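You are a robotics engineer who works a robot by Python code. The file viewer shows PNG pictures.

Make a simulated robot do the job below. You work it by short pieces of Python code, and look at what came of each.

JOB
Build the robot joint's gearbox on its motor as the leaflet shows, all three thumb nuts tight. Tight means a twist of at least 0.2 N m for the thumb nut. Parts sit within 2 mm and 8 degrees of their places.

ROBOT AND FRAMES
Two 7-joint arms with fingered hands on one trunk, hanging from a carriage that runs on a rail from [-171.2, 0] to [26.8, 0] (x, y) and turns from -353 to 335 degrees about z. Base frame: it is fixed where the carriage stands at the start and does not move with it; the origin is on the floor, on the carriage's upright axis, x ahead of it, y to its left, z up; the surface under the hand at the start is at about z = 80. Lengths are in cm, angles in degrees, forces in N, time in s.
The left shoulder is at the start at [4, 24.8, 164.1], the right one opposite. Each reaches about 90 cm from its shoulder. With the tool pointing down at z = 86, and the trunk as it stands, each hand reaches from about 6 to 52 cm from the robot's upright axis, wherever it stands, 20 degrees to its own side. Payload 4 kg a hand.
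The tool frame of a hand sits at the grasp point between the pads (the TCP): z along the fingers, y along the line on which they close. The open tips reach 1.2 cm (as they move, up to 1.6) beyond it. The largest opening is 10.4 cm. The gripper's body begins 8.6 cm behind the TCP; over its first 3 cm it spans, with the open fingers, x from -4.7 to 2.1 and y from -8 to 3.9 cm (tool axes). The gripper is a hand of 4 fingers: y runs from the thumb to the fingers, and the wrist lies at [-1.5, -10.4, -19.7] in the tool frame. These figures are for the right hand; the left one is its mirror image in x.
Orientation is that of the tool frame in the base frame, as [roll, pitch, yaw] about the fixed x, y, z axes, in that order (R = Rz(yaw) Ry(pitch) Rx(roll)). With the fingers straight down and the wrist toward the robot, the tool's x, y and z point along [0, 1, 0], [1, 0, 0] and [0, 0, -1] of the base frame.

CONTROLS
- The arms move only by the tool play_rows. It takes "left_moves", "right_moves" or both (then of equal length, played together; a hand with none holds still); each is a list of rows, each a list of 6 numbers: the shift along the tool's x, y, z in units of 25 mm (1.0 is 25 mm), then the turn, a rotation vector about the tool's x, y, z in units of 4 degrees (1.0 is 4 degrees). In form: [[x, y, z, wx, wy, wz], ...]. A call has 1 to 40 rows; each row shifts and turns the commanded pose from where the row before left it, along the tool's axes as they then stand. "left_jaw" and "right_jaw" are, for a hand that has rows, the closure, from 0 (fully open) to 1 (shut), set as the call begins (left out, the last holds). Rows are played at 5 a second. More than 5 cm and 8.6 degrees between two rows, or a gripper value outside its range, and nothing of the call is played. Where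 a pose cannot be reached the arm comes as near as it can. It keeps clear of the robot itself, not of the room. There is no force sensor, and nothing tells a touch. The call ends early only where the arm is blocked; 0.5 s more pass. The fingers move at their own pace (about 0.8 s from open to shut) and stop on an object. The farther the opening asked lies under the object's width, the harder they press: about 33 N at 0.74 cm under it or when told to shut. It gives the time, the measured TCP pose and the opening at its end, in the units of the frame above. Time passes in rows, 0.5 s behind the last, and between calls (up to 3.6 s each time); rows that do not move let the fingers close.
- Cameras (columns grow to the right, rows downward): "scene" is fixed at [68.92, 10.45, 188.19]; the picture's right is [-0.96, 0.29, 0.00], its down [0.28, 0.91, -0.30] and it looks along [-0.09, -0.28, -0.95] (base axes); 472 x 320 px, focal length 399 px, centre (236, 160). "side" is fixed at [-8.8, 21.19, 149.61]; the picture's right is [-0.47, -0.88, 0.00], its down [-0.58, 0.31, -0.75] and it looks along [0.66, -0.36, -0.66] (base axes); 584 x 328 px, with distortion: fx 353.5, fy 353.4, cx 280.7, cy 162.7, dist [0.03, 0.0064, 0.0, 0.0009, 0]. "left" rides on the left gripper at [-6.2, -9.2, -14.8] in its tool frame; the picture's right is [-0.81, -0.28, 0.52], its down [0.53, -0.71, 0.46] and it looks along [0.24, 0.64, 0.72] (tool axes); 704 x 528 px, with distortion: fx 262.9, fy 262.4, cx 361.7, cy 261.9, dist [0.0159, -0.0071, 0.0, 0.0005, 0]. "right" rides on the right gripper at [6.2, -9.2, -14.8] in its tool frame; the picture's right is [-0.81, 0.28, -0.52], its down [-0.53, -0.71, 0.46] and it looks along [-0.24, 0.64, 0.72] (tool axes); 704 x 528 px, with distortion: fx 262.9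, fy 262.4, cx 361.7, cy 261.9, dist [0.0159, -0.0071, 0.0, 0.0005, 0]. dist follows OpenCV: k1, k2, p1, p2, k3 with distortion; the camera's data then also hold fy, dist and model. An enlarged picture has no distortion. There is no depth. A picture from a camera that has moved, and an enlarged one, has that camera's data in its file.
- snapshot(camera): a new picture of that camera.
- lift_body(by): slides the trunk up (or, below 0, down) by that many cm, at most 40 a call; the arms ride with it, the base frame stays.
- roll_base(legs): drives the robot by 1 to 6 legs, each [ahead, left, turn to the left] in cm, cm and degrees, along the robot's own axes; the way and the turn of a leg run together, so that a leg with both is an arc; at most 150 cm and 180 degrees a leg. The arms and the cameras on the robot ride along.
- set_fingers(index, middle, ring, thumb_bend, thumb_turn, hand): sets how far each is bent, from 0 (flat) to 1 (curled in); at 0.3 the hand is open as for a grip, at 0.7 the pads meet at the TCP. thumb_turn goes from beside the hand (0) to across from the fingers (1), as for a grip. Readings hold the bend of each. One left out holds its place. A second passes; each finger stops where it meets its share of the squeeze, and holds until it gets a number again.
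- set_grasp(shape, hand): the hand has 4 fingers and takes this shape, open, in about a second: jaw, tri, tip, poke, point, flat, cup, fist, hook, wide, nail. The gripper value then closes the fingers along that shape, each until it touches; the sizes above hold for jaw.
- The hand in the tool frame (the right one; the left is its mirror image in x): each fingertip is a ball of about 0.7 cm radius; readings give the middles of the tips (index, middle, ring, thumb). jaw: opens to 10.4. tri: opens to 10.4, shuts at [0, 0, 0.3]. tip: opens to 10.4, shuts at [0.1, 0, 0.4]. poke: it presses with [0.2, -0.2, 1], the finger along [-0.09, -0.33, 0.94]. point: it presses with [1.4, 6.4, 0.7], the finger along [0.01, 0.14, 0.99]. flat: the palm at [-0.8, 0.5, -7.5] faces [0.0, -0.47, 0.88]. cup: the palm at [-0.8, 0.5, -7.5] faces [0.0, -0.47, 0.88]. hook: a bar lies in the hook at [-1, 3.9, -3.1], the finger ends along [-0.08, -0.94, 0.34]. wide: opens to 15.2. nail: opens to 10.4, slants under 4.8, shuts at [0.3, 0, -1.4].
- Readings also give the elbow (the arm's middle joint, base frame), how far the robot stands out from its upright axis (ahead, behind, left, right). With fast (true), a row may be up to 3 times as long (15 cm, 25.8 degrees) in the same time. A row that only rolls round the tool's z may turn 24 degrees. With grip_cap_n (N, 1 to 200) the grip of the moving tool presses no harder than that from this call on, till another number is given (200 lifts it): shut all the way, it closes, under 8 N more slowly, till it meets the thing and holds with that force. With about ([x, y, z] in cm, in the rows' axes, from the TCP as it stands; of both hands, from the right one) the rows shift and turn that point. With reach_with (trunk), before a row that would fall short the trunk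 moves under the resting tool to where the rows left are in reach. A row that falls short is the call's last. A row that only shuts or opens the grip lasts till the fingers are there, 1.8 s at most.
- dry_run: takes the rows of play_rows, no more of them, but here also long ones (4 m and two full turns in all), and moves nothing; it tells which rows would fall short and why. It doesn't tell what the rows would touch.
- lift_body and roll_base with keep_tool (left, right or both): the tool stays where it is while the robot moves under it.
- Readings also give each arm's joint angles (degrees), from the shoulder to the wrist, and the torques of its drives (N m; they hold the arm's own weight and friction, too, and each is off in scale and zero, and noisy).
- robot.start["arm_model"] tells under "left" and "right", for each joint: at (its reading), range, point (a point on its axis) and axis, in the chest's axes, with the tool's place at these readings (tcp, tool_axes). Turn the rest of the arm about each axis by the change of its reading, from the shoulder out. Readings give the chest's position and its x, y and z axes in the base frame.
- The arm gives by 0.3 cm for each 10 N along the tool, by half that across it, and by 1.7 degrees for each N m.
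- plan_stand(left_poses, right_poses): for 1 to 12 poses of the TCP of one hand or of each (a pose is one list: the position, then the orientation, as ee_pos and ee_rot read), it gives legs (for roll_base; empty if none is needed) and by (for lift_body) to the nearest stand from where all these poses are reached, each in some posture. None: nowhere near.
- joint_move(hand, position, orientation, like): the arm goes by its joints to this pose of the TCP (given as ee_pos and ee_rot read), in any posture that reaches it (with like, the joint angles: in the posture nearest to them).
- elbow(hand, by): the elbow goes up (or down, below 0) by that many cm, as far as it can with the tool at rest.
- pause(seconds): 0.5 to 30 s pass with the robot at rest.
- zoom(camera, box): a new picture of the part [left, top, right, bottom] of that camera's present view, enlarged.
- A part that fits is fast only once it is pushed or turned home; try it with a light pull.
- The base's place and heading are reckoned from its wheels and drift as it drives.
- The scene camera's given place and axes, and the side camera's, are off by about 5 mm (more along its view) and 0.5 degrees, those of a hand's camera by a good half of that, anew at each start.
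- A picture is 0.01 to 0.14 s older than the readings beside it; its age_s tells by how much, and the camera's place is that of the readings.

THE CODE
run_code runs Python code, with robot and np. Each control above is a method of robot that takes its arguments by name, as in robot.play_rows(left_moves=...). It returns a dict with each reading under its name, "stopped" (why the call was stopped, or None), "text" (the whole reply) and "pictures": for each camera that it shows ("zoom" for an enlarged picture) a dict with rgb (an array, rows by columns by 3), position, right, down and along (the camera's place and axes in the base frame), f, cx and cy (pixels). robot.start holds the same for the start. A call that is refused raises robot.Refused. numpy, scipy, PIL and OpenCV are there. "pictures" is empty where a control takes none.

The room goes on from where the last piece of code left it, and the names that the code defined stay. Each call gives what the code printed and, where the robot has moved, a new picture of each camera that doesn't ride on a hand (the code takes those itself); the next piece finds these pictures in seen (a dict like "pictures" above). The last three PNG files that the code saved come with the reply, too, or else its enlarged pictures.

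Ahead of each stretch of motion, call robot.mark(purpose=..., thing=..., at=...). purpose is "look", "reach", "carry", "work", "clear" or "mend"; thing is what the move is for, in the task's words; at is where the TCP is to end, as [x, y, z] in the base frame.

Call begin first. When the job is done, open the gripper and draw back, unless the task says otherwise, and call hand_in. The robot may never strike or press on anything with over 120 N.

Request:
begin()

```text
The code runs in /workdir/runs/start0.
clock: 0.0
left_ee_pos: [51.58, 4.49, 114.68]
left_ee_rot: [-179.9, 0.0, 90.1]
left_gripper_width: 10.35
left_shape: jaw
left_bend: [0.3, 0.3, 0.3, 0.3, 0.97]
left_fingertips: [[-0.53, 5.7, 0.3], [1.05, 5.85, 0.35], [2.81, 5.94, 0.01], [-0.11, -5.92, 0.22]]
left_joint angles: [23.6, 18.6, -54.7, 92.6, -0.6, -69.8, 57.0]
left_joint torques: [12.53, -2.07, 5.54, 7.58, -0.67, 0.45, 0.09]
left_elbow: [18.3, 32.73, 135.85]
right_ee_pos: [42.12, -37.74, 109.44]
right_ee_rot: [-180.0, 0.1, 90.0]
right_gripper_width: 10.36
right_shape: jaw
right_bend: [0.3, 0.3, 0.3, 0.3, 0.97]
right_fingertips: [[0.57, 5.88, 0.29], [-1.15, 5.91, 0.41], [-2.74, 5.83, -0.07], [0.03, -5.99, 0.28]]
right_joint angles: [-19.2, 42.8, -8.7, 103.4, 22.5, -40.5, 24.0]
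right_joint torques: [5.13, 8.22, 4.99, 5.99, -0.19, 0.67, -0.08]
right_elbow: [-0.98, -46.75, 140.24]
trunk travel left (down, up): [-76.3, 0.0]
robot x, y, heading: [0.09, 0.34, -0.1]
stands out: [59.2, 9.4, 40.6, 54.3]
chest position: [0.08, 0.06, 164.16]
chest axes: [[1.0, 0.0, 0.0], [0.0, 1.0, 0.0], [0.0, 0.0, 1.0]]
at 0 s; pictures: scene, side
```

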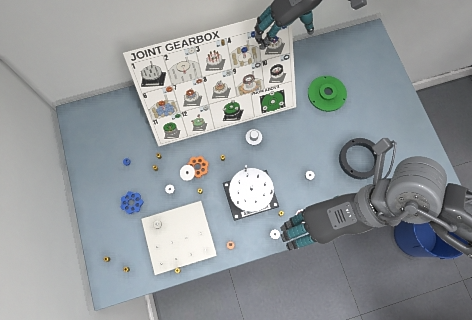

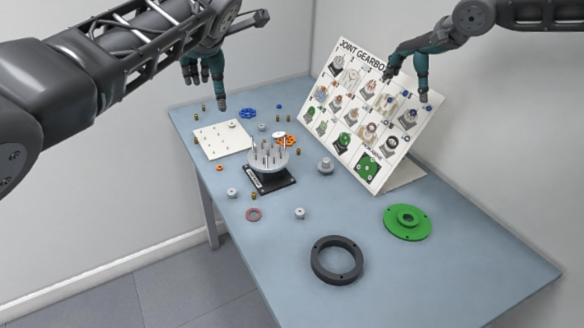

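```python
from PIL import Image
import json
print(robot.start.keys())
def save(p,name):
    Image.fromarray(p['rgb']).save(name)
z=robot.zoom(camera='scene',box=[120,20,305,150])
print(z['text']); p=z['pictures']['zoom']; print(p['rgb'].shape, {k:v for k,v in p.items() if k!='rgb'})
save(p,'a.png')
z=robot.zoom(camera='side',box=[295,30,450,200]); save(z['pictures']['zoom'],'b.png')
z=robot.snapshot(camera='right'); save(z['pictures']['right'],'c.png')
print(robot.start['arm_model'])
```

```text
dict_keys(['stopped', 'text', 'clock', 'left_ee_pos', 'left_ee_rot', 'left_gripper_width', 'left_shape', 'left_bend', 'left_fingertips', 'left_joint angles', 'left_joint torques', 'left_elbow', 'right_ee_pos', 'right_ee_rot', 'right_gripper_width', 'right_shape', 'right_bend', 'right_fingertips', 'right_joint angles', 'right_joint torques', 'right_elbow', 'trunk travel left (down, up)', 'robot x, y, heading', 'stands out', 'chest position', 'chest axes', 'pictures', 'arm_model'])
2.46 times; it has an f, cx and cy of its own
(320, 472, 3) {'position': array([ 68.92,  10.45, 188.19]), 'right': array([-0.957 ,  0.2901,  0.    ]), 'down': array([ 0.2771,  0.9139, -0.2966]), 'along': array([-0.0861, -0.2839, -0.955 ]), 'f': 981.7, 'cx': 293.8, 'cy': 344.6, 'age_s': 0.085}
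{'left': {'at': [23.62, 18.62, -54.72, 92.55, -0.55, -69.78, 56.99], 'range': [[-66.0, 170.0], [-23.0, 147.0], [-147.0, 147.0], [2.0, 144.0], [-164.0, 164.0], [-115.0, 115.0], [-172.0, 172.0]], 'point': [[4.0, 17.65, 0.0], [4.0, 24.83, 0.0], [7.7, 27.94, -8.45], [18.27, 32.81, -28.19], [26.45, 24.83, -30.51], [41.18, 6.02, -29.76], [44.49, 6.02, -34.16]], 'axis': [[0.0, -1.0, 0.0], [0.9162, 0.0, 0.4007], [-0.3797, -0.3193, 0.8682], [-0.674, -0.5474, -0.4961], [-0.6161, 0.787, -0.0313], [-0.67, -0.5446, -0.5045], [-0.6015, 0.0001, 0.7989]], 'slides': [False, False, False, False, False, False, False], 'tcp': [51.62, 4.52, -49.49], 'tool_axes': [[0.0002, 1.0, 0.0], [1.0, -0.0002, -0.0004], [-0.0004, 0.0, -1.0]]}, 'right': {'at': [-19.19, 42.84, -8.65, 103.4, 22.53, -40.54, 24.05], 'range': [[-66.0, 170.0], [-23.0, 147.0], [-147.0, 147.0], [2.0, 144.0], [-164.0, 164.0], [-115.0, 115.0], [-172.0, 172.0]], 'point': [[4.0, -17.65, 0.0], [4.0, -24.83, 0.0], [1.65, -31.45, -6.74], [-1.05, -46.55, -23.77], [9.34, -45.53, -28.95], [31.61, -39.2, -34.92], [34.92, -39.2, -39.31]], 'axis': [[0.0, -1.0, 0.0], [-0.9444, 0.0, 0.3287], [-0.241, -0.6799, -0.6925], [0.3631, -0.7249, 0.5854], [0.9314, 0.2649, -0.2497], [0.3254, -0.9132, 0.2452], [0.6019, 0.0, -0.7986]], 'slides': [False, False, False, False, False, False, False], 'tcp': [42.05, -37.7, -54.64], 'tool_axes': [[0.0, 1.0, 0.0], [1.0, 0.0, 0.0], [0.0, 0.0, -1.0]]}}
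at 0 s; pictures: a.png, b.png, c.png
```

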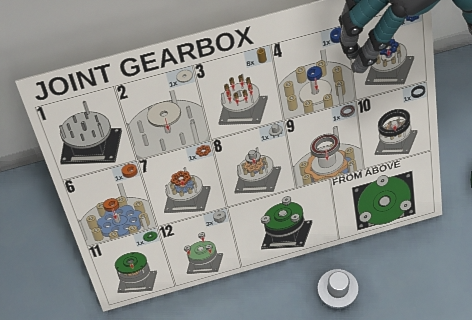

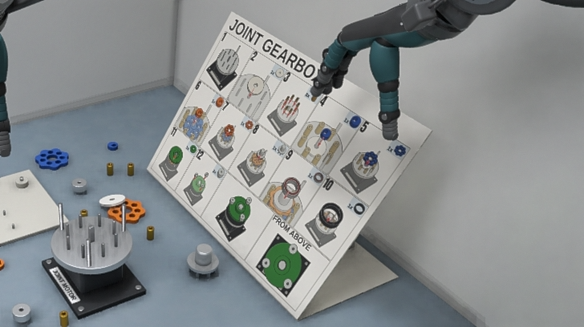

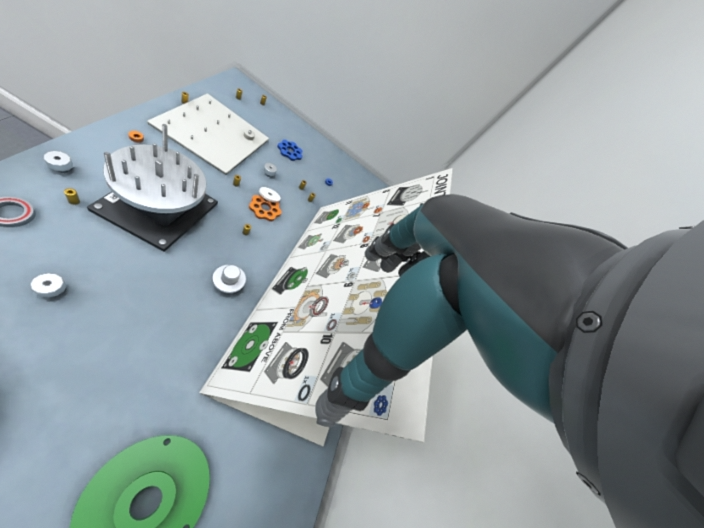

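```python
import cv2
def zoom(cam,box):
    return robot.zoom(camera=cam,box=[float(b) for b in box])['pictures']['zoom']
def rays(p,uv):
    uv=np.atleast_2d(np.array(uv,float))
    if 'dist' in p and p['dist'] is not None and np.any(np.array(p['dist'])!=0):
        K=np.array([[p['f'],0,p['cx']],[0,p.get('fy',p['f']),p['cy']],[0,0,1.]])
        n=cv2.undistortPoints(uv.reshape(-1,1,2),K,np.array(p['dist'],float)).reshape(-1,2)
    else:
        n=np.c_[(uv[:,0]-p['cx'])/p['f'],(uv[:,1]-p['cy'])/p.get('fy',p['f'])]
    return n[:,:1]*np.array(p['right'])+n[:,1:]*np.array(p['down'])+np.array(p['along'])
def onz(p,uv,z):
    d=rays(p,uv); o=np.array(p['position'])
    r=o+d*((z-o[2])/d[:,2])[:,None]
    return r[0] if len(r)==1 else r
def proj(p,P):
    P=np.atleast_2d(np.array(P,float))-np.array(p['position'])
    c=np.c_[P@np.array(p['right']),P@np.array(p['down']),P@np.array(p['along'])]
    x=c[:,0]/c[:,2]; y=c[:,1]/c[:,2]
    if 'dist' in p and p['dist'] is not None:
        k1,k2,p1,p2,k3=p['dist']; r2=x*x+y*y; s=1+k1*r2+k2*r2**2+k3*r2**3
        x,y=x*s+2*p1*x*y+p2*(r2+2*x*x), y*s+p1*(r2+2*y*y)+2*p2*x*y
    r=np.c_[p['cx']+p['f']*x,p['cy']+p.get('fy',p['f'])*y]
    return r[0] if len(r)==1 else r
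def mosaic(cam,box,scale=6):
    # virtual picture of a region at the given scale
    W,H={'scene':(472,320),'side':(584,328),'left':(704,528),'right':(704,528)}[cam]
    w,h=W/scale,H/scale
    nx=int(np.ceil((box[2]-box[0])/(w-4))); ny=int(np.ceil((box[3]-box[1])/(h-4)))
    tiles=[]
    for j in range(ny):
        for i in range(nx):
            x0=min(max(box[0]-2+i*(w-4),0),W-w); y0=min(max(box[1]-2+j*(h-4),0),H-h)
            tiles.append(zoom(cam,[x0,y0,x0+w,y0+h]))
    t0=tiles[0]
    f=t0['f']; 
    # output picture shares the axes of tile 0
    OW=int((box[2]-box[0])*scale); OH=int((box[3]-box[1])*scale)
    out={k:v for k,v in t0.items() if k!='rgb'}
    out['cx']=t0['cx']-2*scale; out['cy']=t0['cy']-2*scale
    uu,vv=np.meshgrid(np.arange(OW),np.arange(OH))
    d=rays(out,np.c_[uu.ravel(),vv.ravel()])
    img=np.zeros((OH,OW,3),np.uint8)
    for t in tiles:
        q=proj(t,d+np.array(t['position']))
        mx=q[:,0].reshape(OH,OW).astype(np.float32); my=q[:,1].reshape(OH,OW).astype(np.float32)
        m=(mx>=1)&(my>=1)&(mx<=t['rgb'].shape[1]-2)&(my<=t['rgb'].shape[0]-2)
        r=cv2.remap(t['rgb'],mx,my,cv2.INTER_LINEAR)
        img[m]=r[m]
    out['rgb']=img
    return out
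m=mosaic('scene',[120,20,305,150]); save(m,'a.png'); lf_scene=m
m=mosaic('side',[295,30,450,200]); save(m,'b.png'); lf_side=m
```

```text
at 0 s; pictures: a.png, b.png
```

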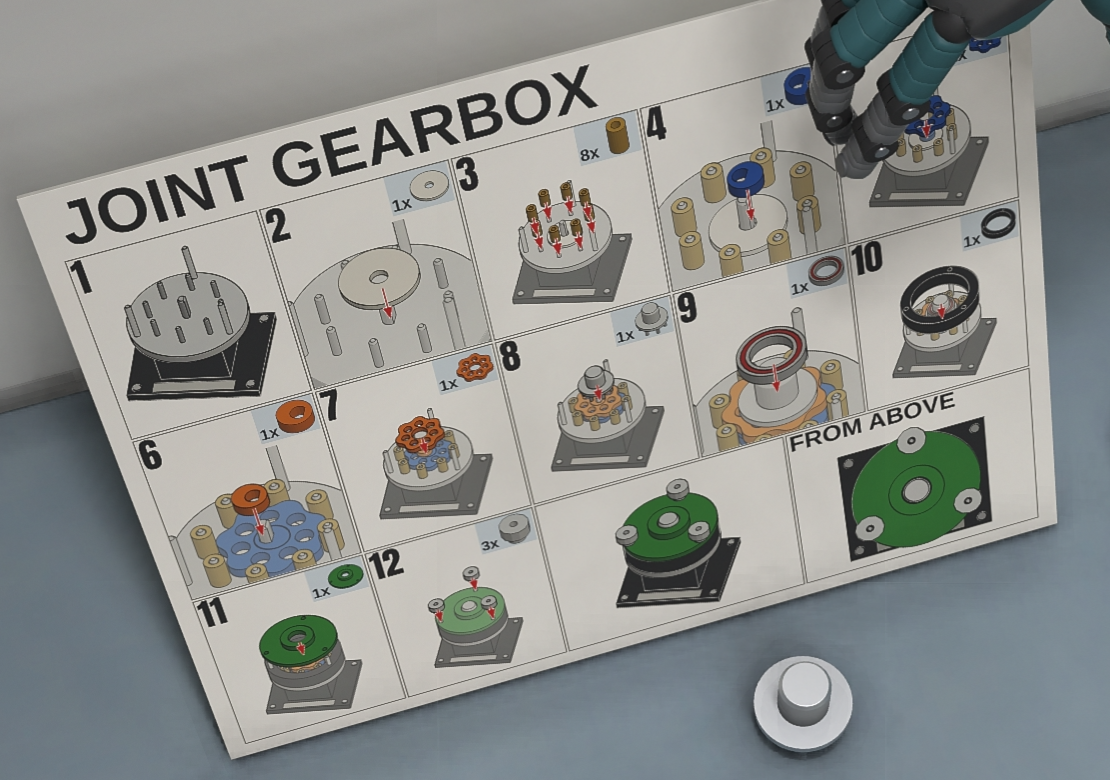

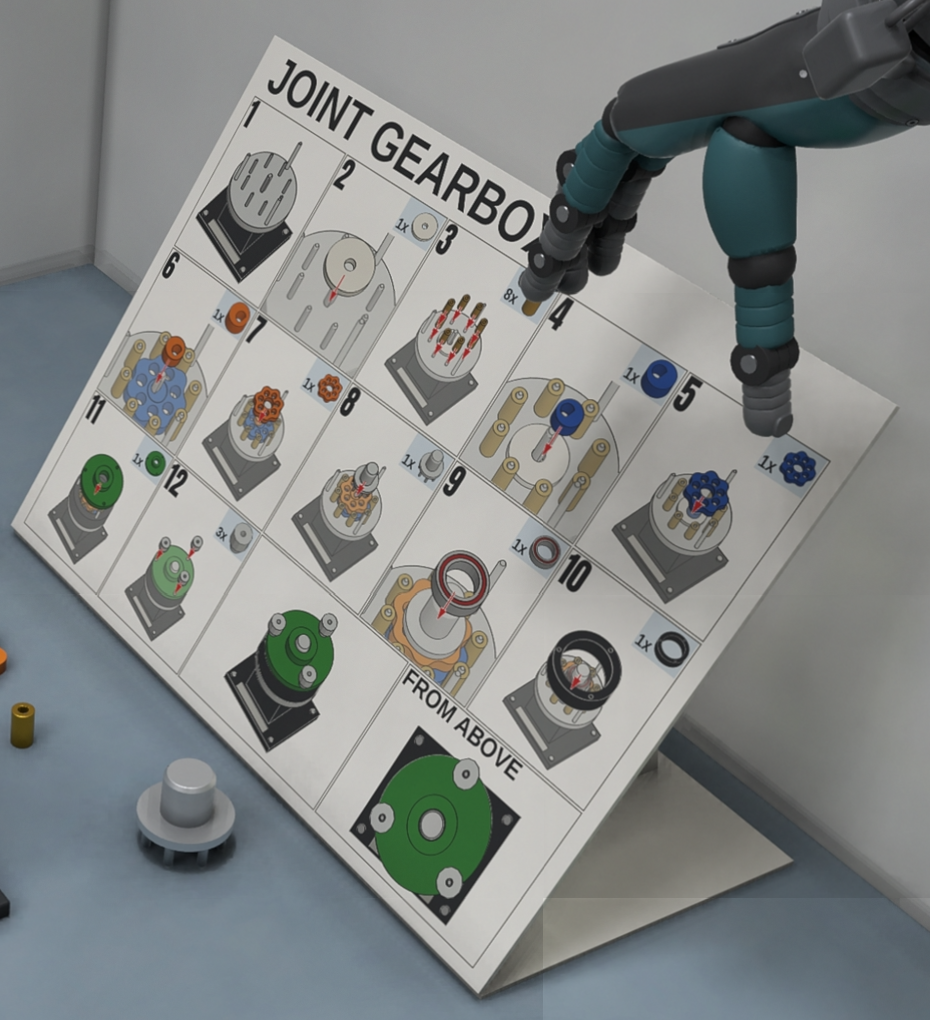

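```python
m=mosaic('scene',[95,140,330,290]); save(m,'a.png'); tb_scene=m
m=mosaic('side',[180,90,350,230]); save(m,'b.png'); tb_side=m
z=robot.snapshot(camera='left'); save(z['pictures']['left'],'c.png'); pl0=z['pictures']['left']
print({k:v for k,v in pl0.items() if k!='rgb'})
```

```text
{'position': array([ 42.33,  -1.71, 129.48]), 'right': array([-0.2757, -0.8113, -0.5154]), 'down': array([-0.7132,  0.5321, -0.4563]), 'along': array([ 0.6445,  0.2418, -0.7253]), 'f': 262.9, 'cx': 361.7, 'cy': 261.9, 'fy': 262.4, 'dist': array([ 0.0159, -0.0071,  0.    ,  0.0005,  0.    ]), 'model': 'radial', 'age_s': 0.097}
at 0 s; pictures: a.png, b.png, c.png
```

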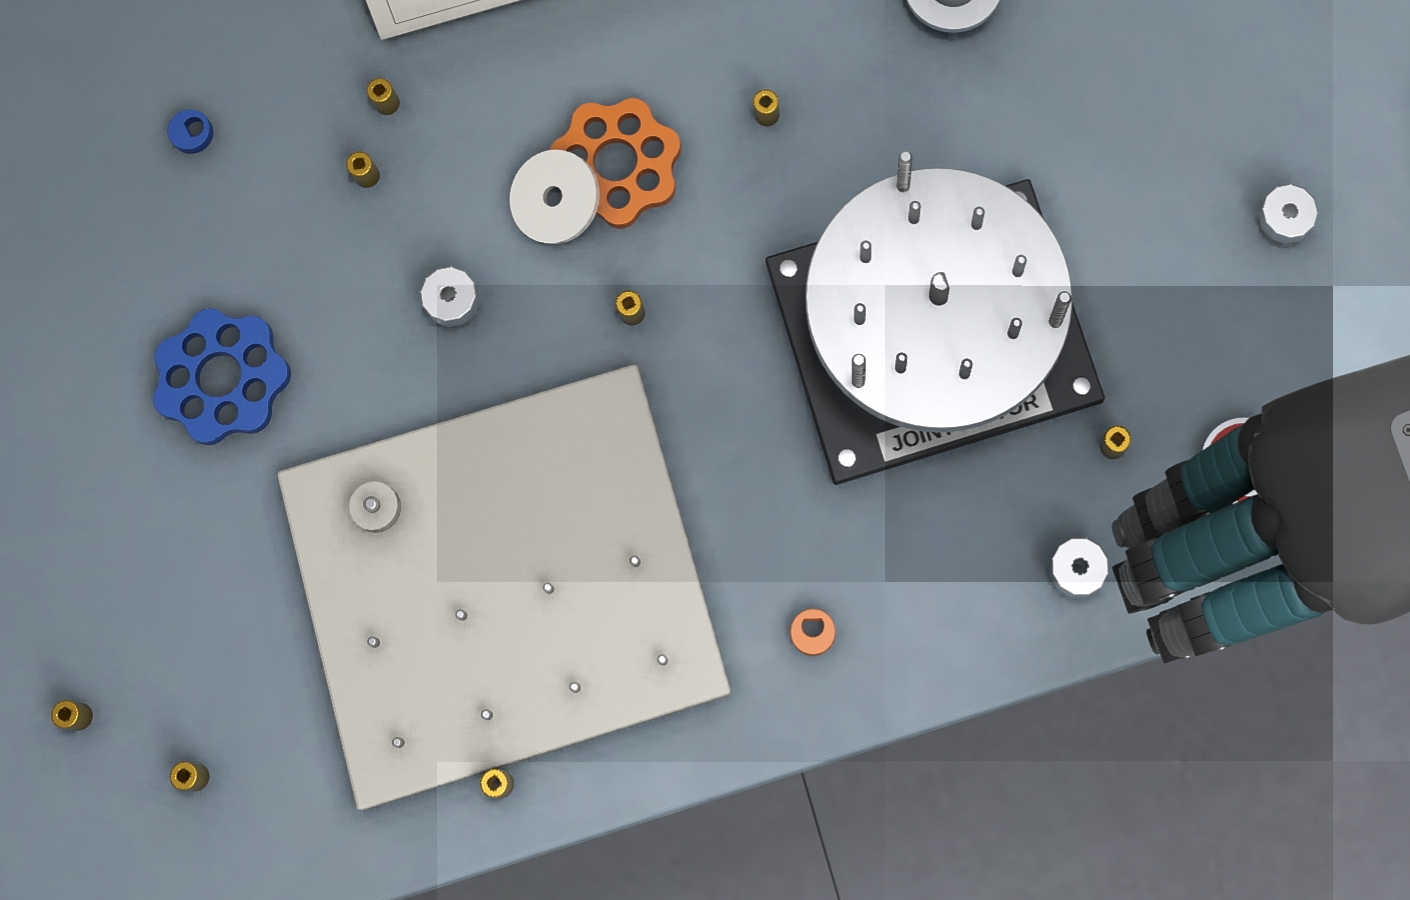

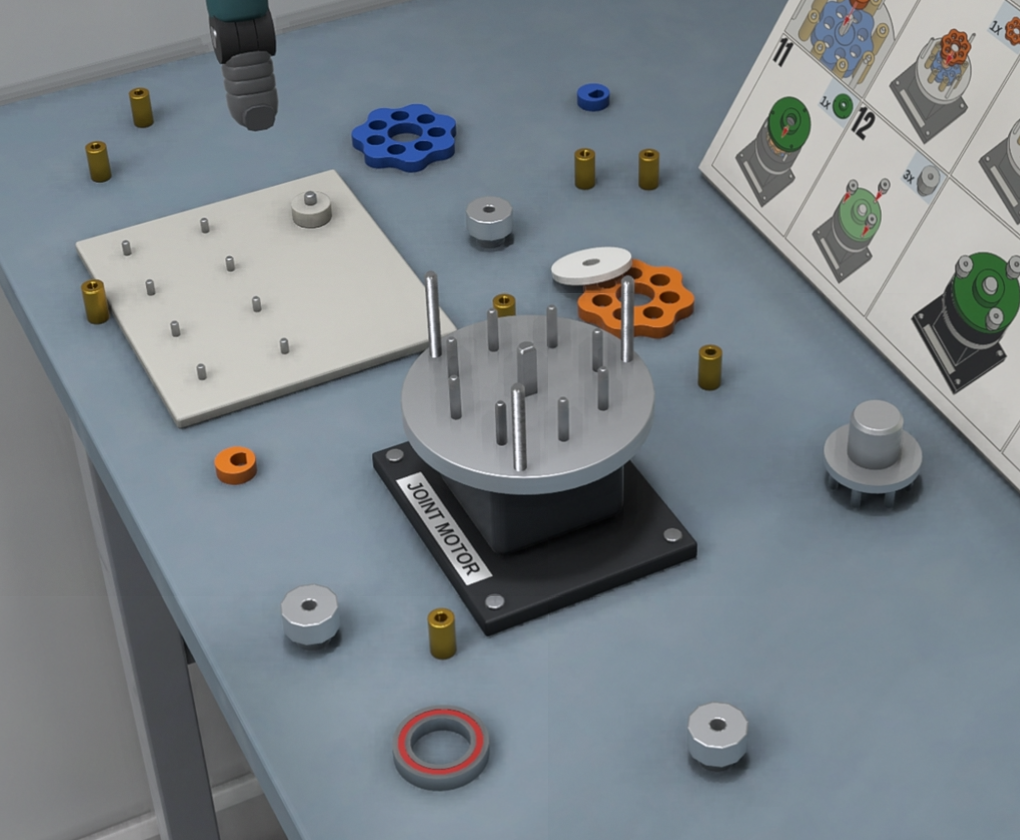

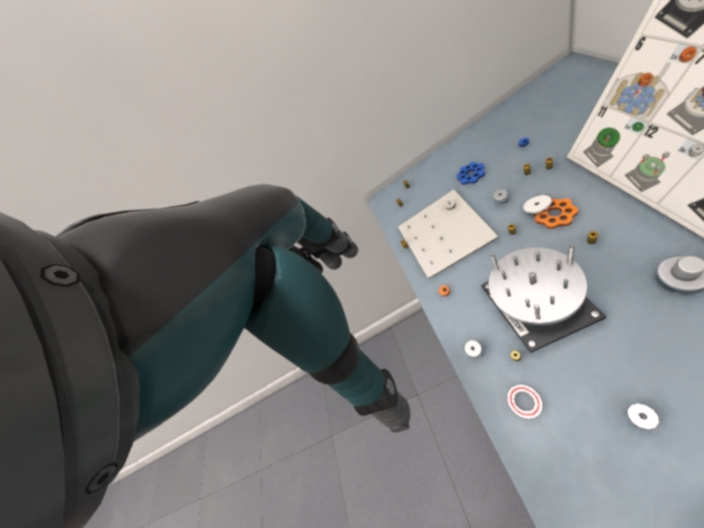

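```python
for n,uv in dict(motor=(938,290),bcam=(190,130),bdisc=(220,375),ocam=(812,630),odisc=(617,160),wash=(553,196),r1=(383,103),r2=(365,174),r3=(766,114),r4=(630,312),r5=(1115,446),r6=(498,784),r7=(195,776),r8=(78,716),n1=(449,298),n2=(1288,216),n3=(1080,568)).items():
    print(n,np.round(onz(tb_scene,uv,80),1))
S=robot.start['pictures']['scene']
for uv in [(57,105),(95,309),(378,20),(455,172)]: print(np.round(onz(S,uv,80),1))
m=mosaic('scene',[290,60,420,215]); save(m,'a.png'); tb2_scene=m
m=mosaic('side',[290,190,450,300]); save(m,'b.png'); tb2_side=m
m=mosaic('right',[0,80,350,330],4); save(m,'c.png'); tb_right=m
```

```text
motor [ 57.5 -12.6  80. ]
bcam [ 89.  -30.2  80. ]
bdisc [ 90.2 -18.3  80. ]
ocam [67.5  0.6 80. ]
odisc [ 70. -23.  80.]
wash [ 73.4 -22.1  80. ]
r1 [ 79.9 -28.9  80. ]
r2 [ 81.6 -25.7  80. ]
r3 [ 62.7 -23.1  80. ]
r4 [ 71.4 -15.7  80. ]
r5 [51.9 -3.3 80. ]
r6 [82.5  2.9 80. ]
r7 [95.  -1.3 80. ]
r8 [99.4 -5.3 80. ]
n1 [ 79.2 -18.8  80. ]
n2 [ 40.7 -11.2  80. ]
n3 [55.2  1.4 80. ]
[105.  -53.5  80. ]
[105.    5.9  80. ]
[  2.3 -53.3  80. ]
[ 1.2 -0.4 80. ]
at 0 s; pictures: a.png, b.png, c.png
```

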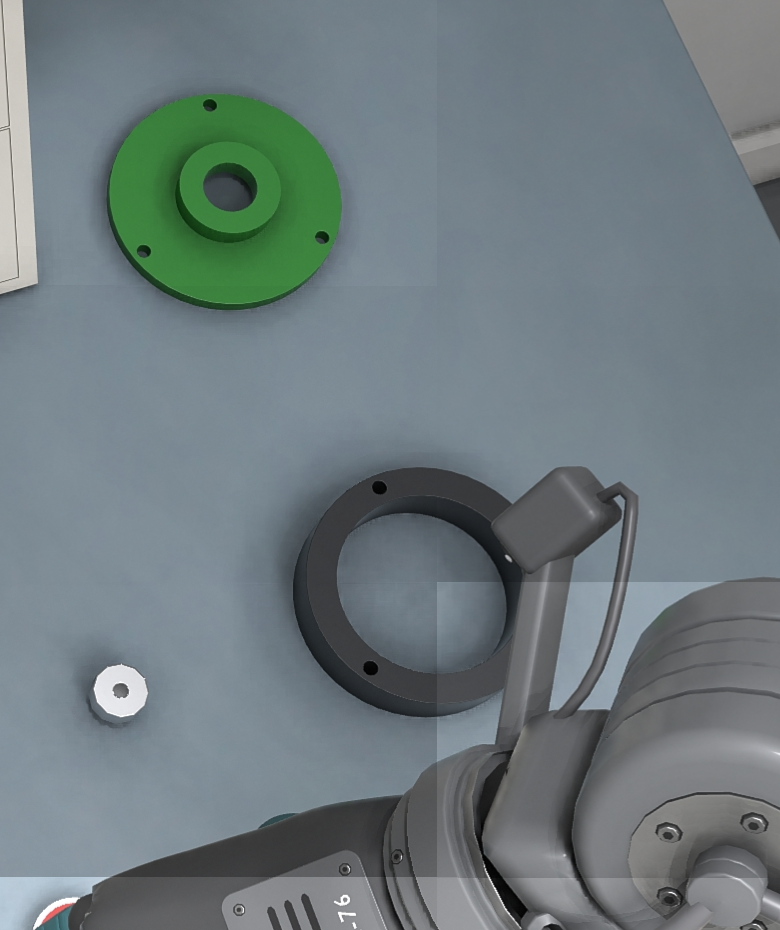

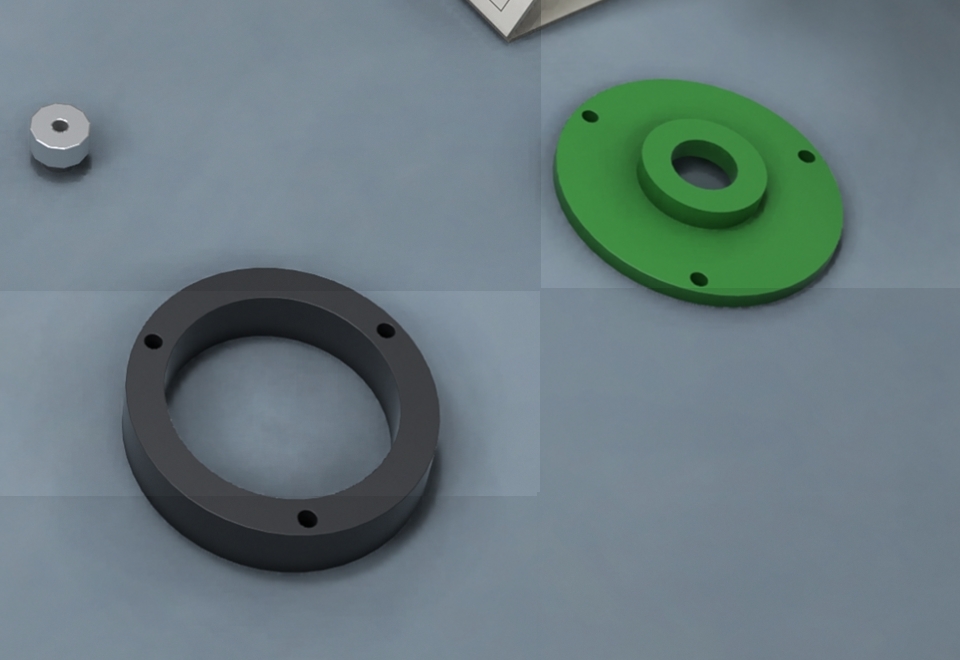

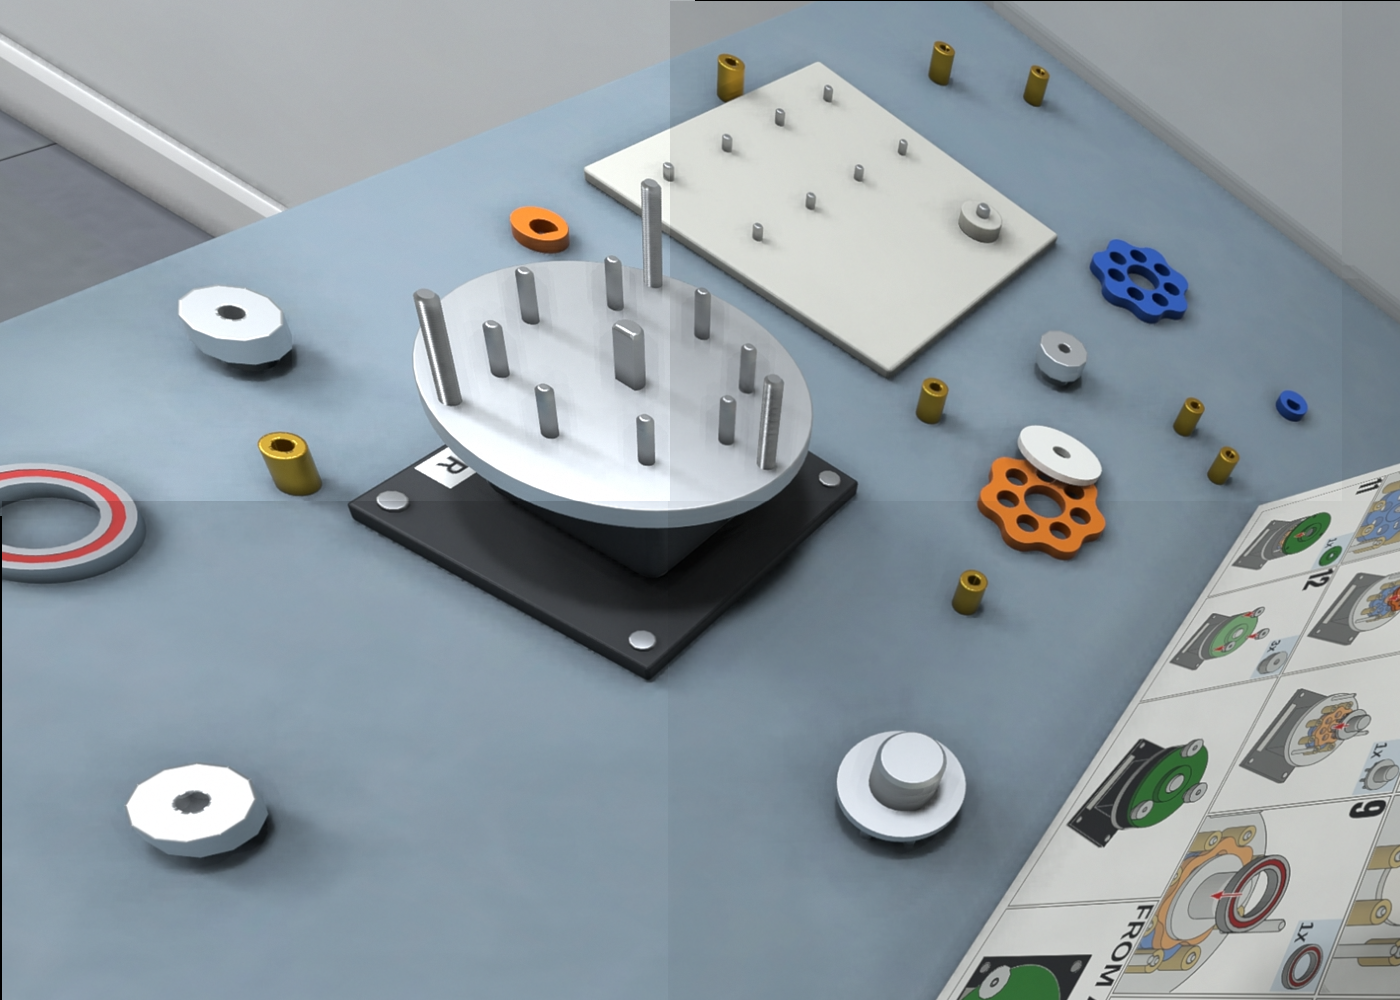

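```python
m=mosaic('left',[385,125,700,445],4); save(m,'a.png'); tb_left=m
zr=zoom('right',[95,115,212.3,203]); save(zr,'b.png')
zl=zoom('left',[480,235,597.3,323]); save(zl,'c.png')
for p in (zr,zl,tb_right,tb_left,tb_scene,tb_side): print({k:v for k,v in p.items() if k!='rgb'})
```

```text
{'position': array([ 32.81, -31.42, 124.23]), 'right': array([ 0.2747, -0.8104,  0.5174]), 'down': array([-0.7133, -0.5327, -0.4556]), 'along': array([ 0.6448, -0.2438, -0.7244]), 'f': 1573.8, 'cx': 1589.0, 'cy': 875.1, 'age_s': 0.087}
{'position': array([ 42.33,  -1.71, 129.48]), 'right': array([-0.2757, -0.8113, -0.5154]), 'down': array([-0.7132,  0.5321, -0.4563]), 'along': array([ 0.6445,  0.2418, -0.7253]), 'f': 1570.7, 'cx': -697.5, 'cy': 160.4, 'age_s': 0.097}
{'position': array([ 32.81, -31.42, 124.23]), 'right': array([ 0.2747, -0.8104,  0.5174]), 'down': array([-0.7133, -0.5327, -0.4556]), 'along': array([ 0.6448, -0.2438, -0.7244]), 'f': 1032.7, 'cx': 1420.1, 'cy': 719.1, 'age_s': 0.087}
{'position': array([ 42.33,  -1.71, 129.48]), 'right': array([-0.2757, -0.8113, -0.5154]), 'down': array([-0.7132,  0.5321, -0.4563]), 'along': array([ 0.6445,  0.2418, -0.7253]), 'f': 1046.8, 'cx': -88.0, 'cy': 543.9, 'age_s': 0.097}
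{'position': array([ 68.92,  10.45, 188.19]), 'right': array([-0.957 ,  0.2901,  0.    ]), 'down': array([ 0.2771,  0.9139, -0.2966]), 'along': array([-0.0861, -0.2839, -0.955 ]), 'f': 2391.8, 'cx': 845.6, 'cy': 120.1, 'age_s': 0.085}
{'position': array([ -8.8 ,  21.19, 149.61]), 'right': array([-0.4726, -0.8813,  0.    ]), 'down': array([-0.5795,  0.3108, -0.7533]), 'along': array([ 0.6639, -0.356 , -0.6576]), 'f': 2119.6, 'cx': 603.5, 'cy': 435.1, 'age_s': 0.085}
at 0 s; pictures: a.png, b.png, c.png
```

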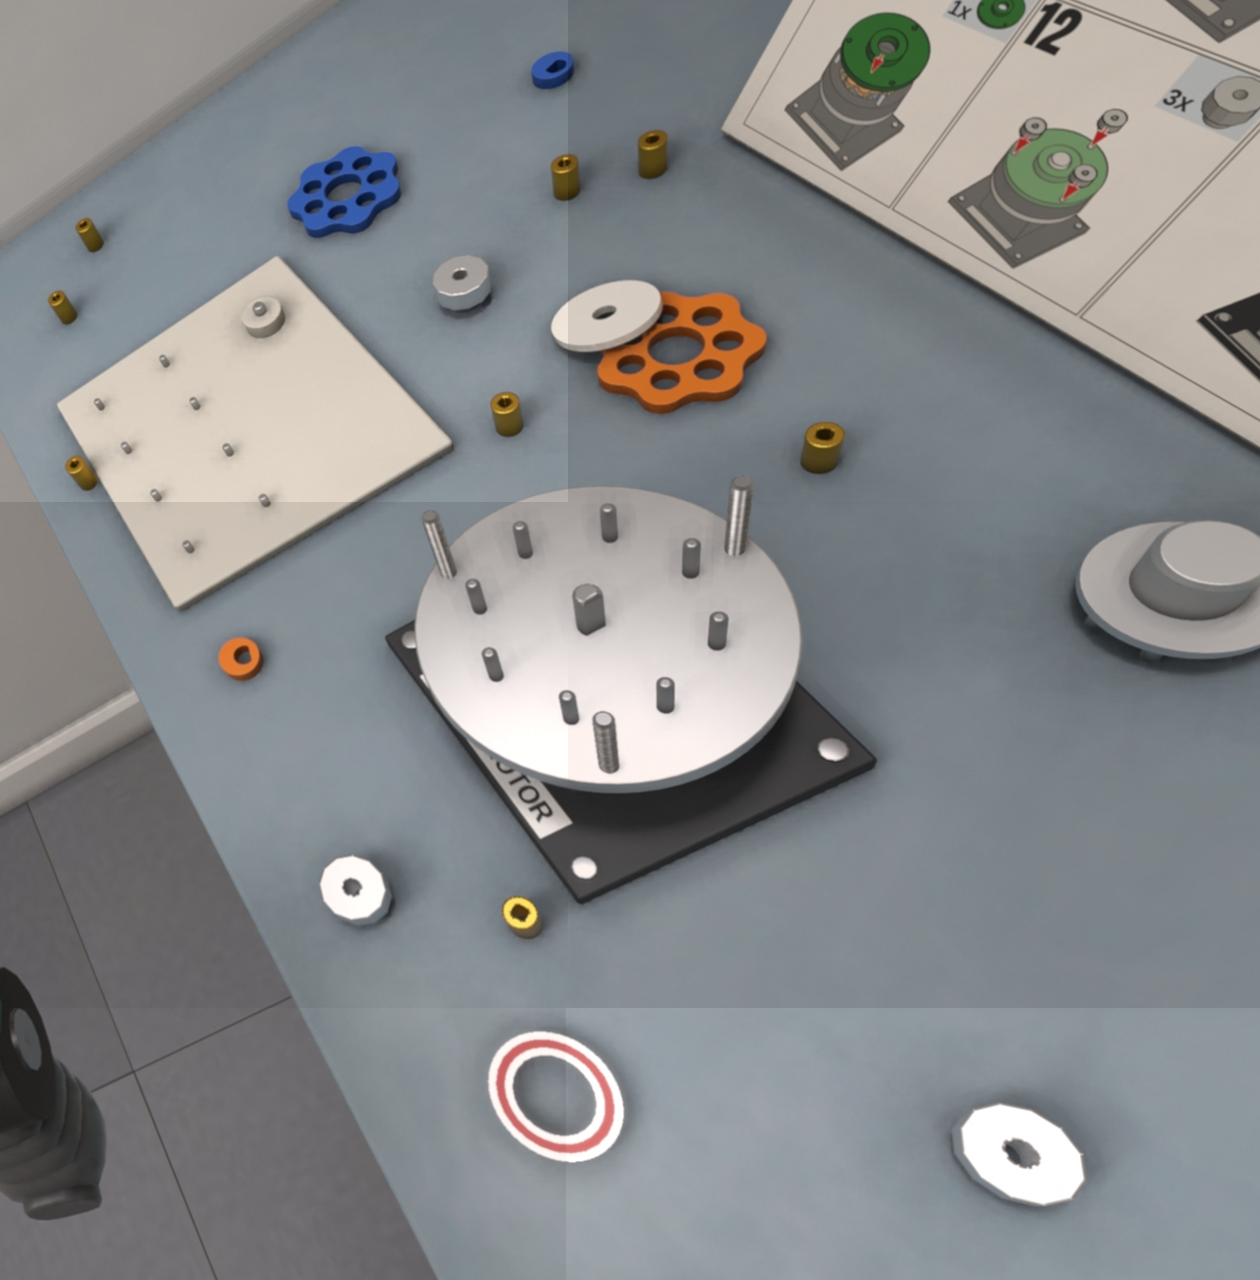

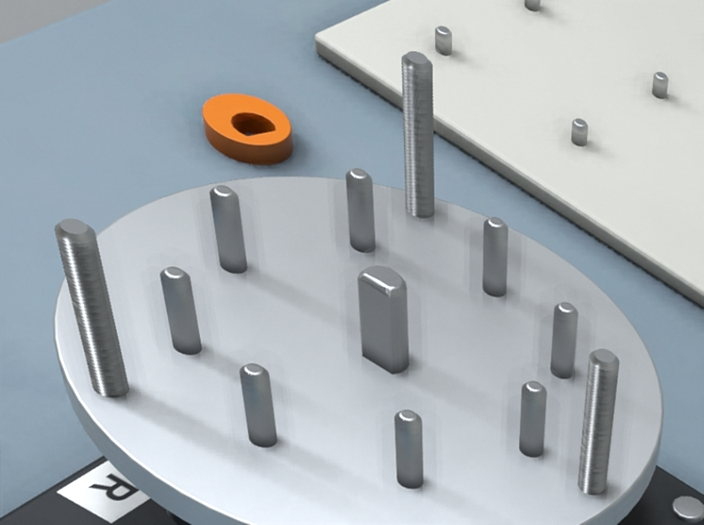

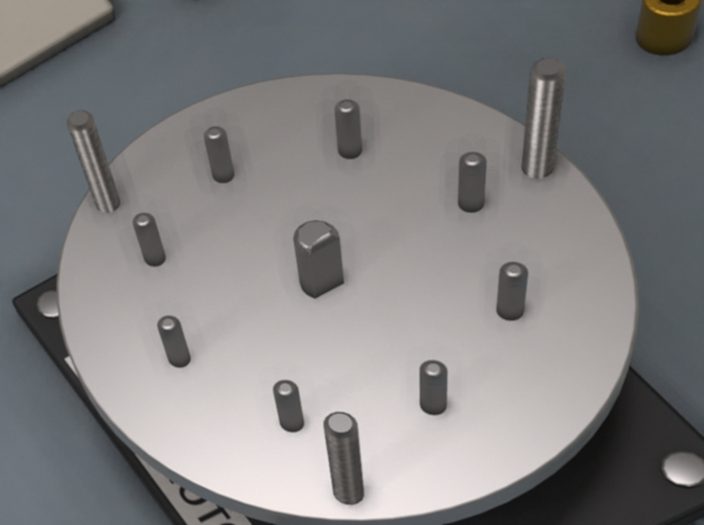

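```python
from scipy.optimize import least_squares
from scipy.spatial.transform import Rotation as Rot
def corr(p,dx):
    q=dict(p); R=Rot.from_rotvec(np.radians(dx[3:6])).as_matrix()
    q['position']=np.array(p['position'])+dx[:3]
    for k in('right','down','along'): q[k]=R@np.array(p[k])
    return q
obs=[]
def add(n,**k):
    for c,uv in k.items(): obs.append((n,c,uv))
add('sA',S=(858,359),D=(432,274),R=(651,183),L=(430,515),zr=(417,58),zl=(80,118))
add('sB',S=(905,156),D=(628,279),R=(773,379),L=(742,482),zr=(603,355),zl=(548,67))
add('sC',S=(1064,297),D=(518,387),R=(426,294),L=(603,718),zr=(74,227),zl=(341,422))
Sp=[(901,356),(859,307),(866,245),(915,206),(979,211),(1021,259),(1016,322),(967,363)]
Dp=[(452,340),(492,311),(552,308),(597,331),(603,369),(563,400),(500,403),(454,377)]
Rp=[(358,172),(495,220),(565,306),(533,385),(408,413),(253,368),(174,271),(223,190)]
Lp=[(143,218),(215,131),(347,104),(473,157),(514,268),(433,367),(286,386),(168,322)]
for i in range(8): add('p%d'%i,S=Sp[i],D=Dp[i],zr=Rp[i],zl=Lp[i])
add('r1',S=(379,90),D=(649,154),R=(1228,453),L=(653,138))
add('r2',S=(359,164),D=(585,153),R=(1193,403),L=(565,162))
add('r3',S=(766,101),D=(710,350),R=(972,578),L=(825,432))
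add('r4',S=(628,303),D=(504,299),R=(934,385),L=(505,402))
add('r5',S=(1117,439),D=(441,615),R=(282,444),L=(520,912))
add('r6',S=(494,782),D=(93,286),R=(730,61),L=(75,464))
add('r7',S=(183,776),D=(97,146),R=(943,47),L=(57,297))
add('r8',S=(65,714),D=(139,92),R=(1038,70),L=(84,224))
add('n1',S=(448,293),D=(489,208),R=(1064,348),L=(459,274))
add('n2',S=(1290,211),D=(717,724),R=(192,802),L=(1021,1153))
add('n3',S=(1080,566),D=(309,605),R=(230,312),L=(352,887))
add('b1',S=(1081,385),D=(494,601),R=(392,500),L=(584,867))
add('b2',S=(789,268),R=(829,478)); add('b3',D=(672,535),R=(642,639),L=(833,749)); add('b4',S=(847,457),D=(395,455))
add('wash',S=(553,196),D=(591,262),R=(1061,452),L=(604,312))
add('carr',D=(876,416),R=(912,757),S1=(805,685))
add('lh1',S2=(210,105),D2=(806,156)); add('lh2',S2=(144,251),D2=(590,116)); add('lh3',S2=(322,237),D2=(699,279))
add('rh1',S2=(379,487),D2=(386,330)); add('rh2',S2=(371,668),D2=(153,342))
add('lidc',S2=(230,187),D2=(704,164))
add('odisc',S=(615,159),R=(1045,499),L=(676,345)); add('bdisc',S=(218,373),D=(405,133),R=(1140,277),L=(343,189))
pics=dict(S=(tb_scene,0),S1=(lf_scene,0),S2=(tb2_scene,0),D=(tb_side,1),D2=(tb2_side,1),R=(tb_right,2),zr=(zr,2),L=(tb_left,3),zl=(zl,3))
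names=sorted(set(o[0] for o in obs))
def tri(lst):
    A=np.zeros((3,3));b=np.zeros(3)
    for p,uv in lst:
        d=rays(p,uv)[0]; d/=np.linalg.norm(d); M=np.eye(3)-np.outer(d,d); A+=M; b+=M@np.array(p['position'])
    return np.linalg.solve(A,b)
X0=np.array([tri([(pics[c][0],uv) for n2,c,uv in obs if n2==n]) for n in names])
sig=np.array([[.5]*3+[.5]*3]*2+[[.3]*3+[.3]*3]*2)
def res(x):
    C=x[:24].reshape(4,6); X=x[24:].reshape(-1,3)
    cp={k:corr(p,C[i]) for k,(p,i) in pics.items()}
    r=[proj(cp[c],X[names.index(n)])-uv for n,c,uv in obs]
    rz=np.array([X[names.index('r%d'%i),2] for i in range(1,9)])
    return np.r_[np.concatenate(r)/0.8,(C/sig).ravel(),(rz-rz.mean())/0.01]
s=least_squares(res,np.r_[np.zeros(24),X0.ravel()])
C=s.x[:24].reshape(4,6); X=dict(zip(names,s.x[24:].reshape(-1,3)))
print(np.round(C,2)); print('rms',np.sqrt(np.mean(s.fun[:2*len(obs)]**2))*0.8)
for n in names: print(n,np.round(X[n],2))
r=s.fun[:2*len(obs)].reshape(-1,2)*.8
for o,e in zip(obs,r):
    if np.abs(e).max()>1.5: print(o,e)
P=np.array([X['p%d'%i] for i in range(8)]); c=P.mean(0); print(c,np.linalg.norm((P-c)[:,:2],axis=1),np.degrees(np.arctan2(*(P-c)[:,1::-1].T)))
Q=np.array([X[k] for k in('sA','sB','sC')]); print(Q.mean(0),np.linalg.norm((Q-c)[:,:2],axis=1),np.degrees(np.arctan2(*(Q-c)[:,1::-1].T)))
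```

```text
[[-0.23 -0.08  0.35  0.08  0.08 -0.28]
 [ 0.2  -0.37  0.56  0.07  0.2   0.28]
 [-0.19  0.11  0.22  0.04 -0.3   0.08]
 [ 0.2   0.05 -0.55  0.25 -0.09 -0.06]]
rms 0.4164132008691387
b1 [52.32 -5.99 81.89]
b2 [ 63.36 -15.13  81.91]
b3 [ 52.32 -15.1   81.88]
b4 [63.37 -6.01 81.93]
bdisc [ 89.45 -18.07  81.5 ]
carr [ 52.03 -25.87  85.02]
lh1 [ 25.56 -38.14  81.54]
lh2 [ 31.51 -31.61  81.54]
lh3 [ 22.88 -29.74  81.53]
lidc [ 26.66 -33.17  82.64]
n1 [ 78.49 -18.3   82.87]
n2 [ 40.72 -10.71  82.79]
n3 [55.08  1.7  82.83]
odisc [ 69.58 -22.54  81.61]
p0 [60.39 -8.05 90.43]
p1 [ 61.43 -10.57  90.45]
p2 [ 60.38 -13.09  90.43]
p3 [ 57.87 -14.13  90.43]
p4 [ 55.35 -13.09  90.44]
p5 [ 54.31 -10.56  90.42]
p6 [55.36 -8.06 90.45]
p7 [57.88 -7.01 90.43]
r1 [ 79.1  -28.6   82.91]
r2 [ 80.84 -25.41  82.91]
r3 [ 62.15 -22.78  82.91]
r4 [ 70.79 -15.45  82.91]
r5 [51.7  -3.13 82.91]
r6 [81.87  2.97 82.91]
r7 [94.45 -1.21 82.91]
r8 [98.75 -5.19 82.91]
rh1 [ 25.84 -16.33  83.26]
rh2 [29.51 -8.25 83.25]
sA [62.29 -8.04 92.79]
sB [ 57.86 -15.66  92.77]
sC [53.46 -8.03 92.77]
wash [ 72.81 -21.61  81.83]
[ 57.87068278 -10.5693986   90.43308808] [3.56328198 3.56041178 3.55474668 3.55569658 3.56078524 3.56086254
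 3.55560453 3.56418613] [ 4.49120624e+01 -6.43177606e-02 -4.51586588e+01 -9.00812372e+01
 -1.34971300e+02  1.79899912e+02  1.35022779e+02  8.98846759e+01]
[ 57.87184442 -10.57721992  92.77444359] [5.09237887 5.09183865 5.08833045] [ 29.75518884 -90.10194058 150.04057725]
at 0 s; pictures: none, as the robot has not moved
```

```python
cp={k:corr(p,C[i]) for k,(p,i) in pics.items()}
def zat(p,uv,xy):
    d=rays(p,uv)[0]; o=np.array(p['position']); t=((np.array(xy)[:2]-o[:2])@d[:2])/(d[:2]@d[:2]); return (o+t*d)[2]
def circ(c,r,z=None,n=72):
    a=np.linspace(0,2*np.pi,n,endpoint=False); z=c[2] if z is None else z
    return np.c_[c[0]+r*np.cos(a),c[1]+r*np.sin(a),np.full(n,z)]
def view(p,P,half,scale=3,curves=(),name=None,grid=True):
    # crop around 3D point P (half in cm), enlarged, with curves drawn
    u=proj(p,P); dist=(np.array(P)-p['position'])@p['along']; h=int(half*p['f']/dist)
    x0,y0=int(u[0])-h,int(u[1])-h
    M=np.array([[scale,0,-x0*scale+(scale-1)/2],[0,scale,-y0*scale+(scale-1)/2]],float)
    im=cv2.warpAffine(p['rgb'],M,(int(2*h*scale),int(2*h*scale)),flags=cv2.INTER_CUBIC)
    for cu in curves:
        q=np.atleast_2d(proj(p,cu))@M[:,:2].T+M[:,2]
        for a in q: cv2.circle(im,(int(round(a[0]*16)),int(round(a[1]*16))),14,(255,0,255),-1,cv2.LINE_AA,4)
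    if name: Image.fromarray(im).save(name)
    return im
def sheet(ims,name,size=400,cols=3):
    ims=[cv2.resize(i,(size,size),interpolation=cv2.INTER_AREA if i.shape[0]>size else cv2.INTER_CUBIC) for i in ims]
    while len(ims)%cols: ims.append(np.zeros_like(ims[0]))
    Image.fromarray(np.vstack([np.hstack(ims[i:i+cols]) for i in range(0,len(ims),cols)])).save(name)
def aim(cam,P,ci,scale=6):
    W,H={'scene':(472,320),'side':(584,328),'left':(704,528),'right':(704,528)}[cam]
    b=robot.snapshot(camera=cam)['pictures'][cam]
    u=proj(corr(b,ci),P); w,h=W/scale,H/scale
    x0=min(max(u[0]-w/2,0),W-w); y0=min(max(u[1]-h/2,0),H-h)
    return corr(zoom(cam,[x0,y0,x0+w,y0+h]),ci)
print('pin base',zat(cp['zr'],(409,481),X['p4']),zat(cp['zr'],(263,439),X['p5']), zat(cp['zl'],(433,405),X['p5']))
print('roller base',zat(cp['R'],(298,480),X['r5']),zat(cp['D'],(443,651),X['r5']))
T=80.9
ims=[]
for cam,ci in (('scene',0),('side',1),('right',2)):
    for n,rr,h in (('r5',0.6,2.0),('n2',1.2,1.0),('wash',2.0,0.3),('carr',1.0,1.8)):
        p=aim(cam,X[n],C[ci]); P=X[n]
        cur=[circ(P,rr,n=24),circ(P,rr,P[2]-h,n=24)]
        ims.append(view(p,P-[0,0,.8 if n!='carr' else 2],2.5 if n!='carr' else 3.5,5,cur))
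sheet(ims,'a.png',400,4)
```

```text
pin base 88.10579964553297 88.12903770715371 88.07480933125689
roller base 80.90082771897633 80.65823512288485
at 0 s; pictures: a.png
```

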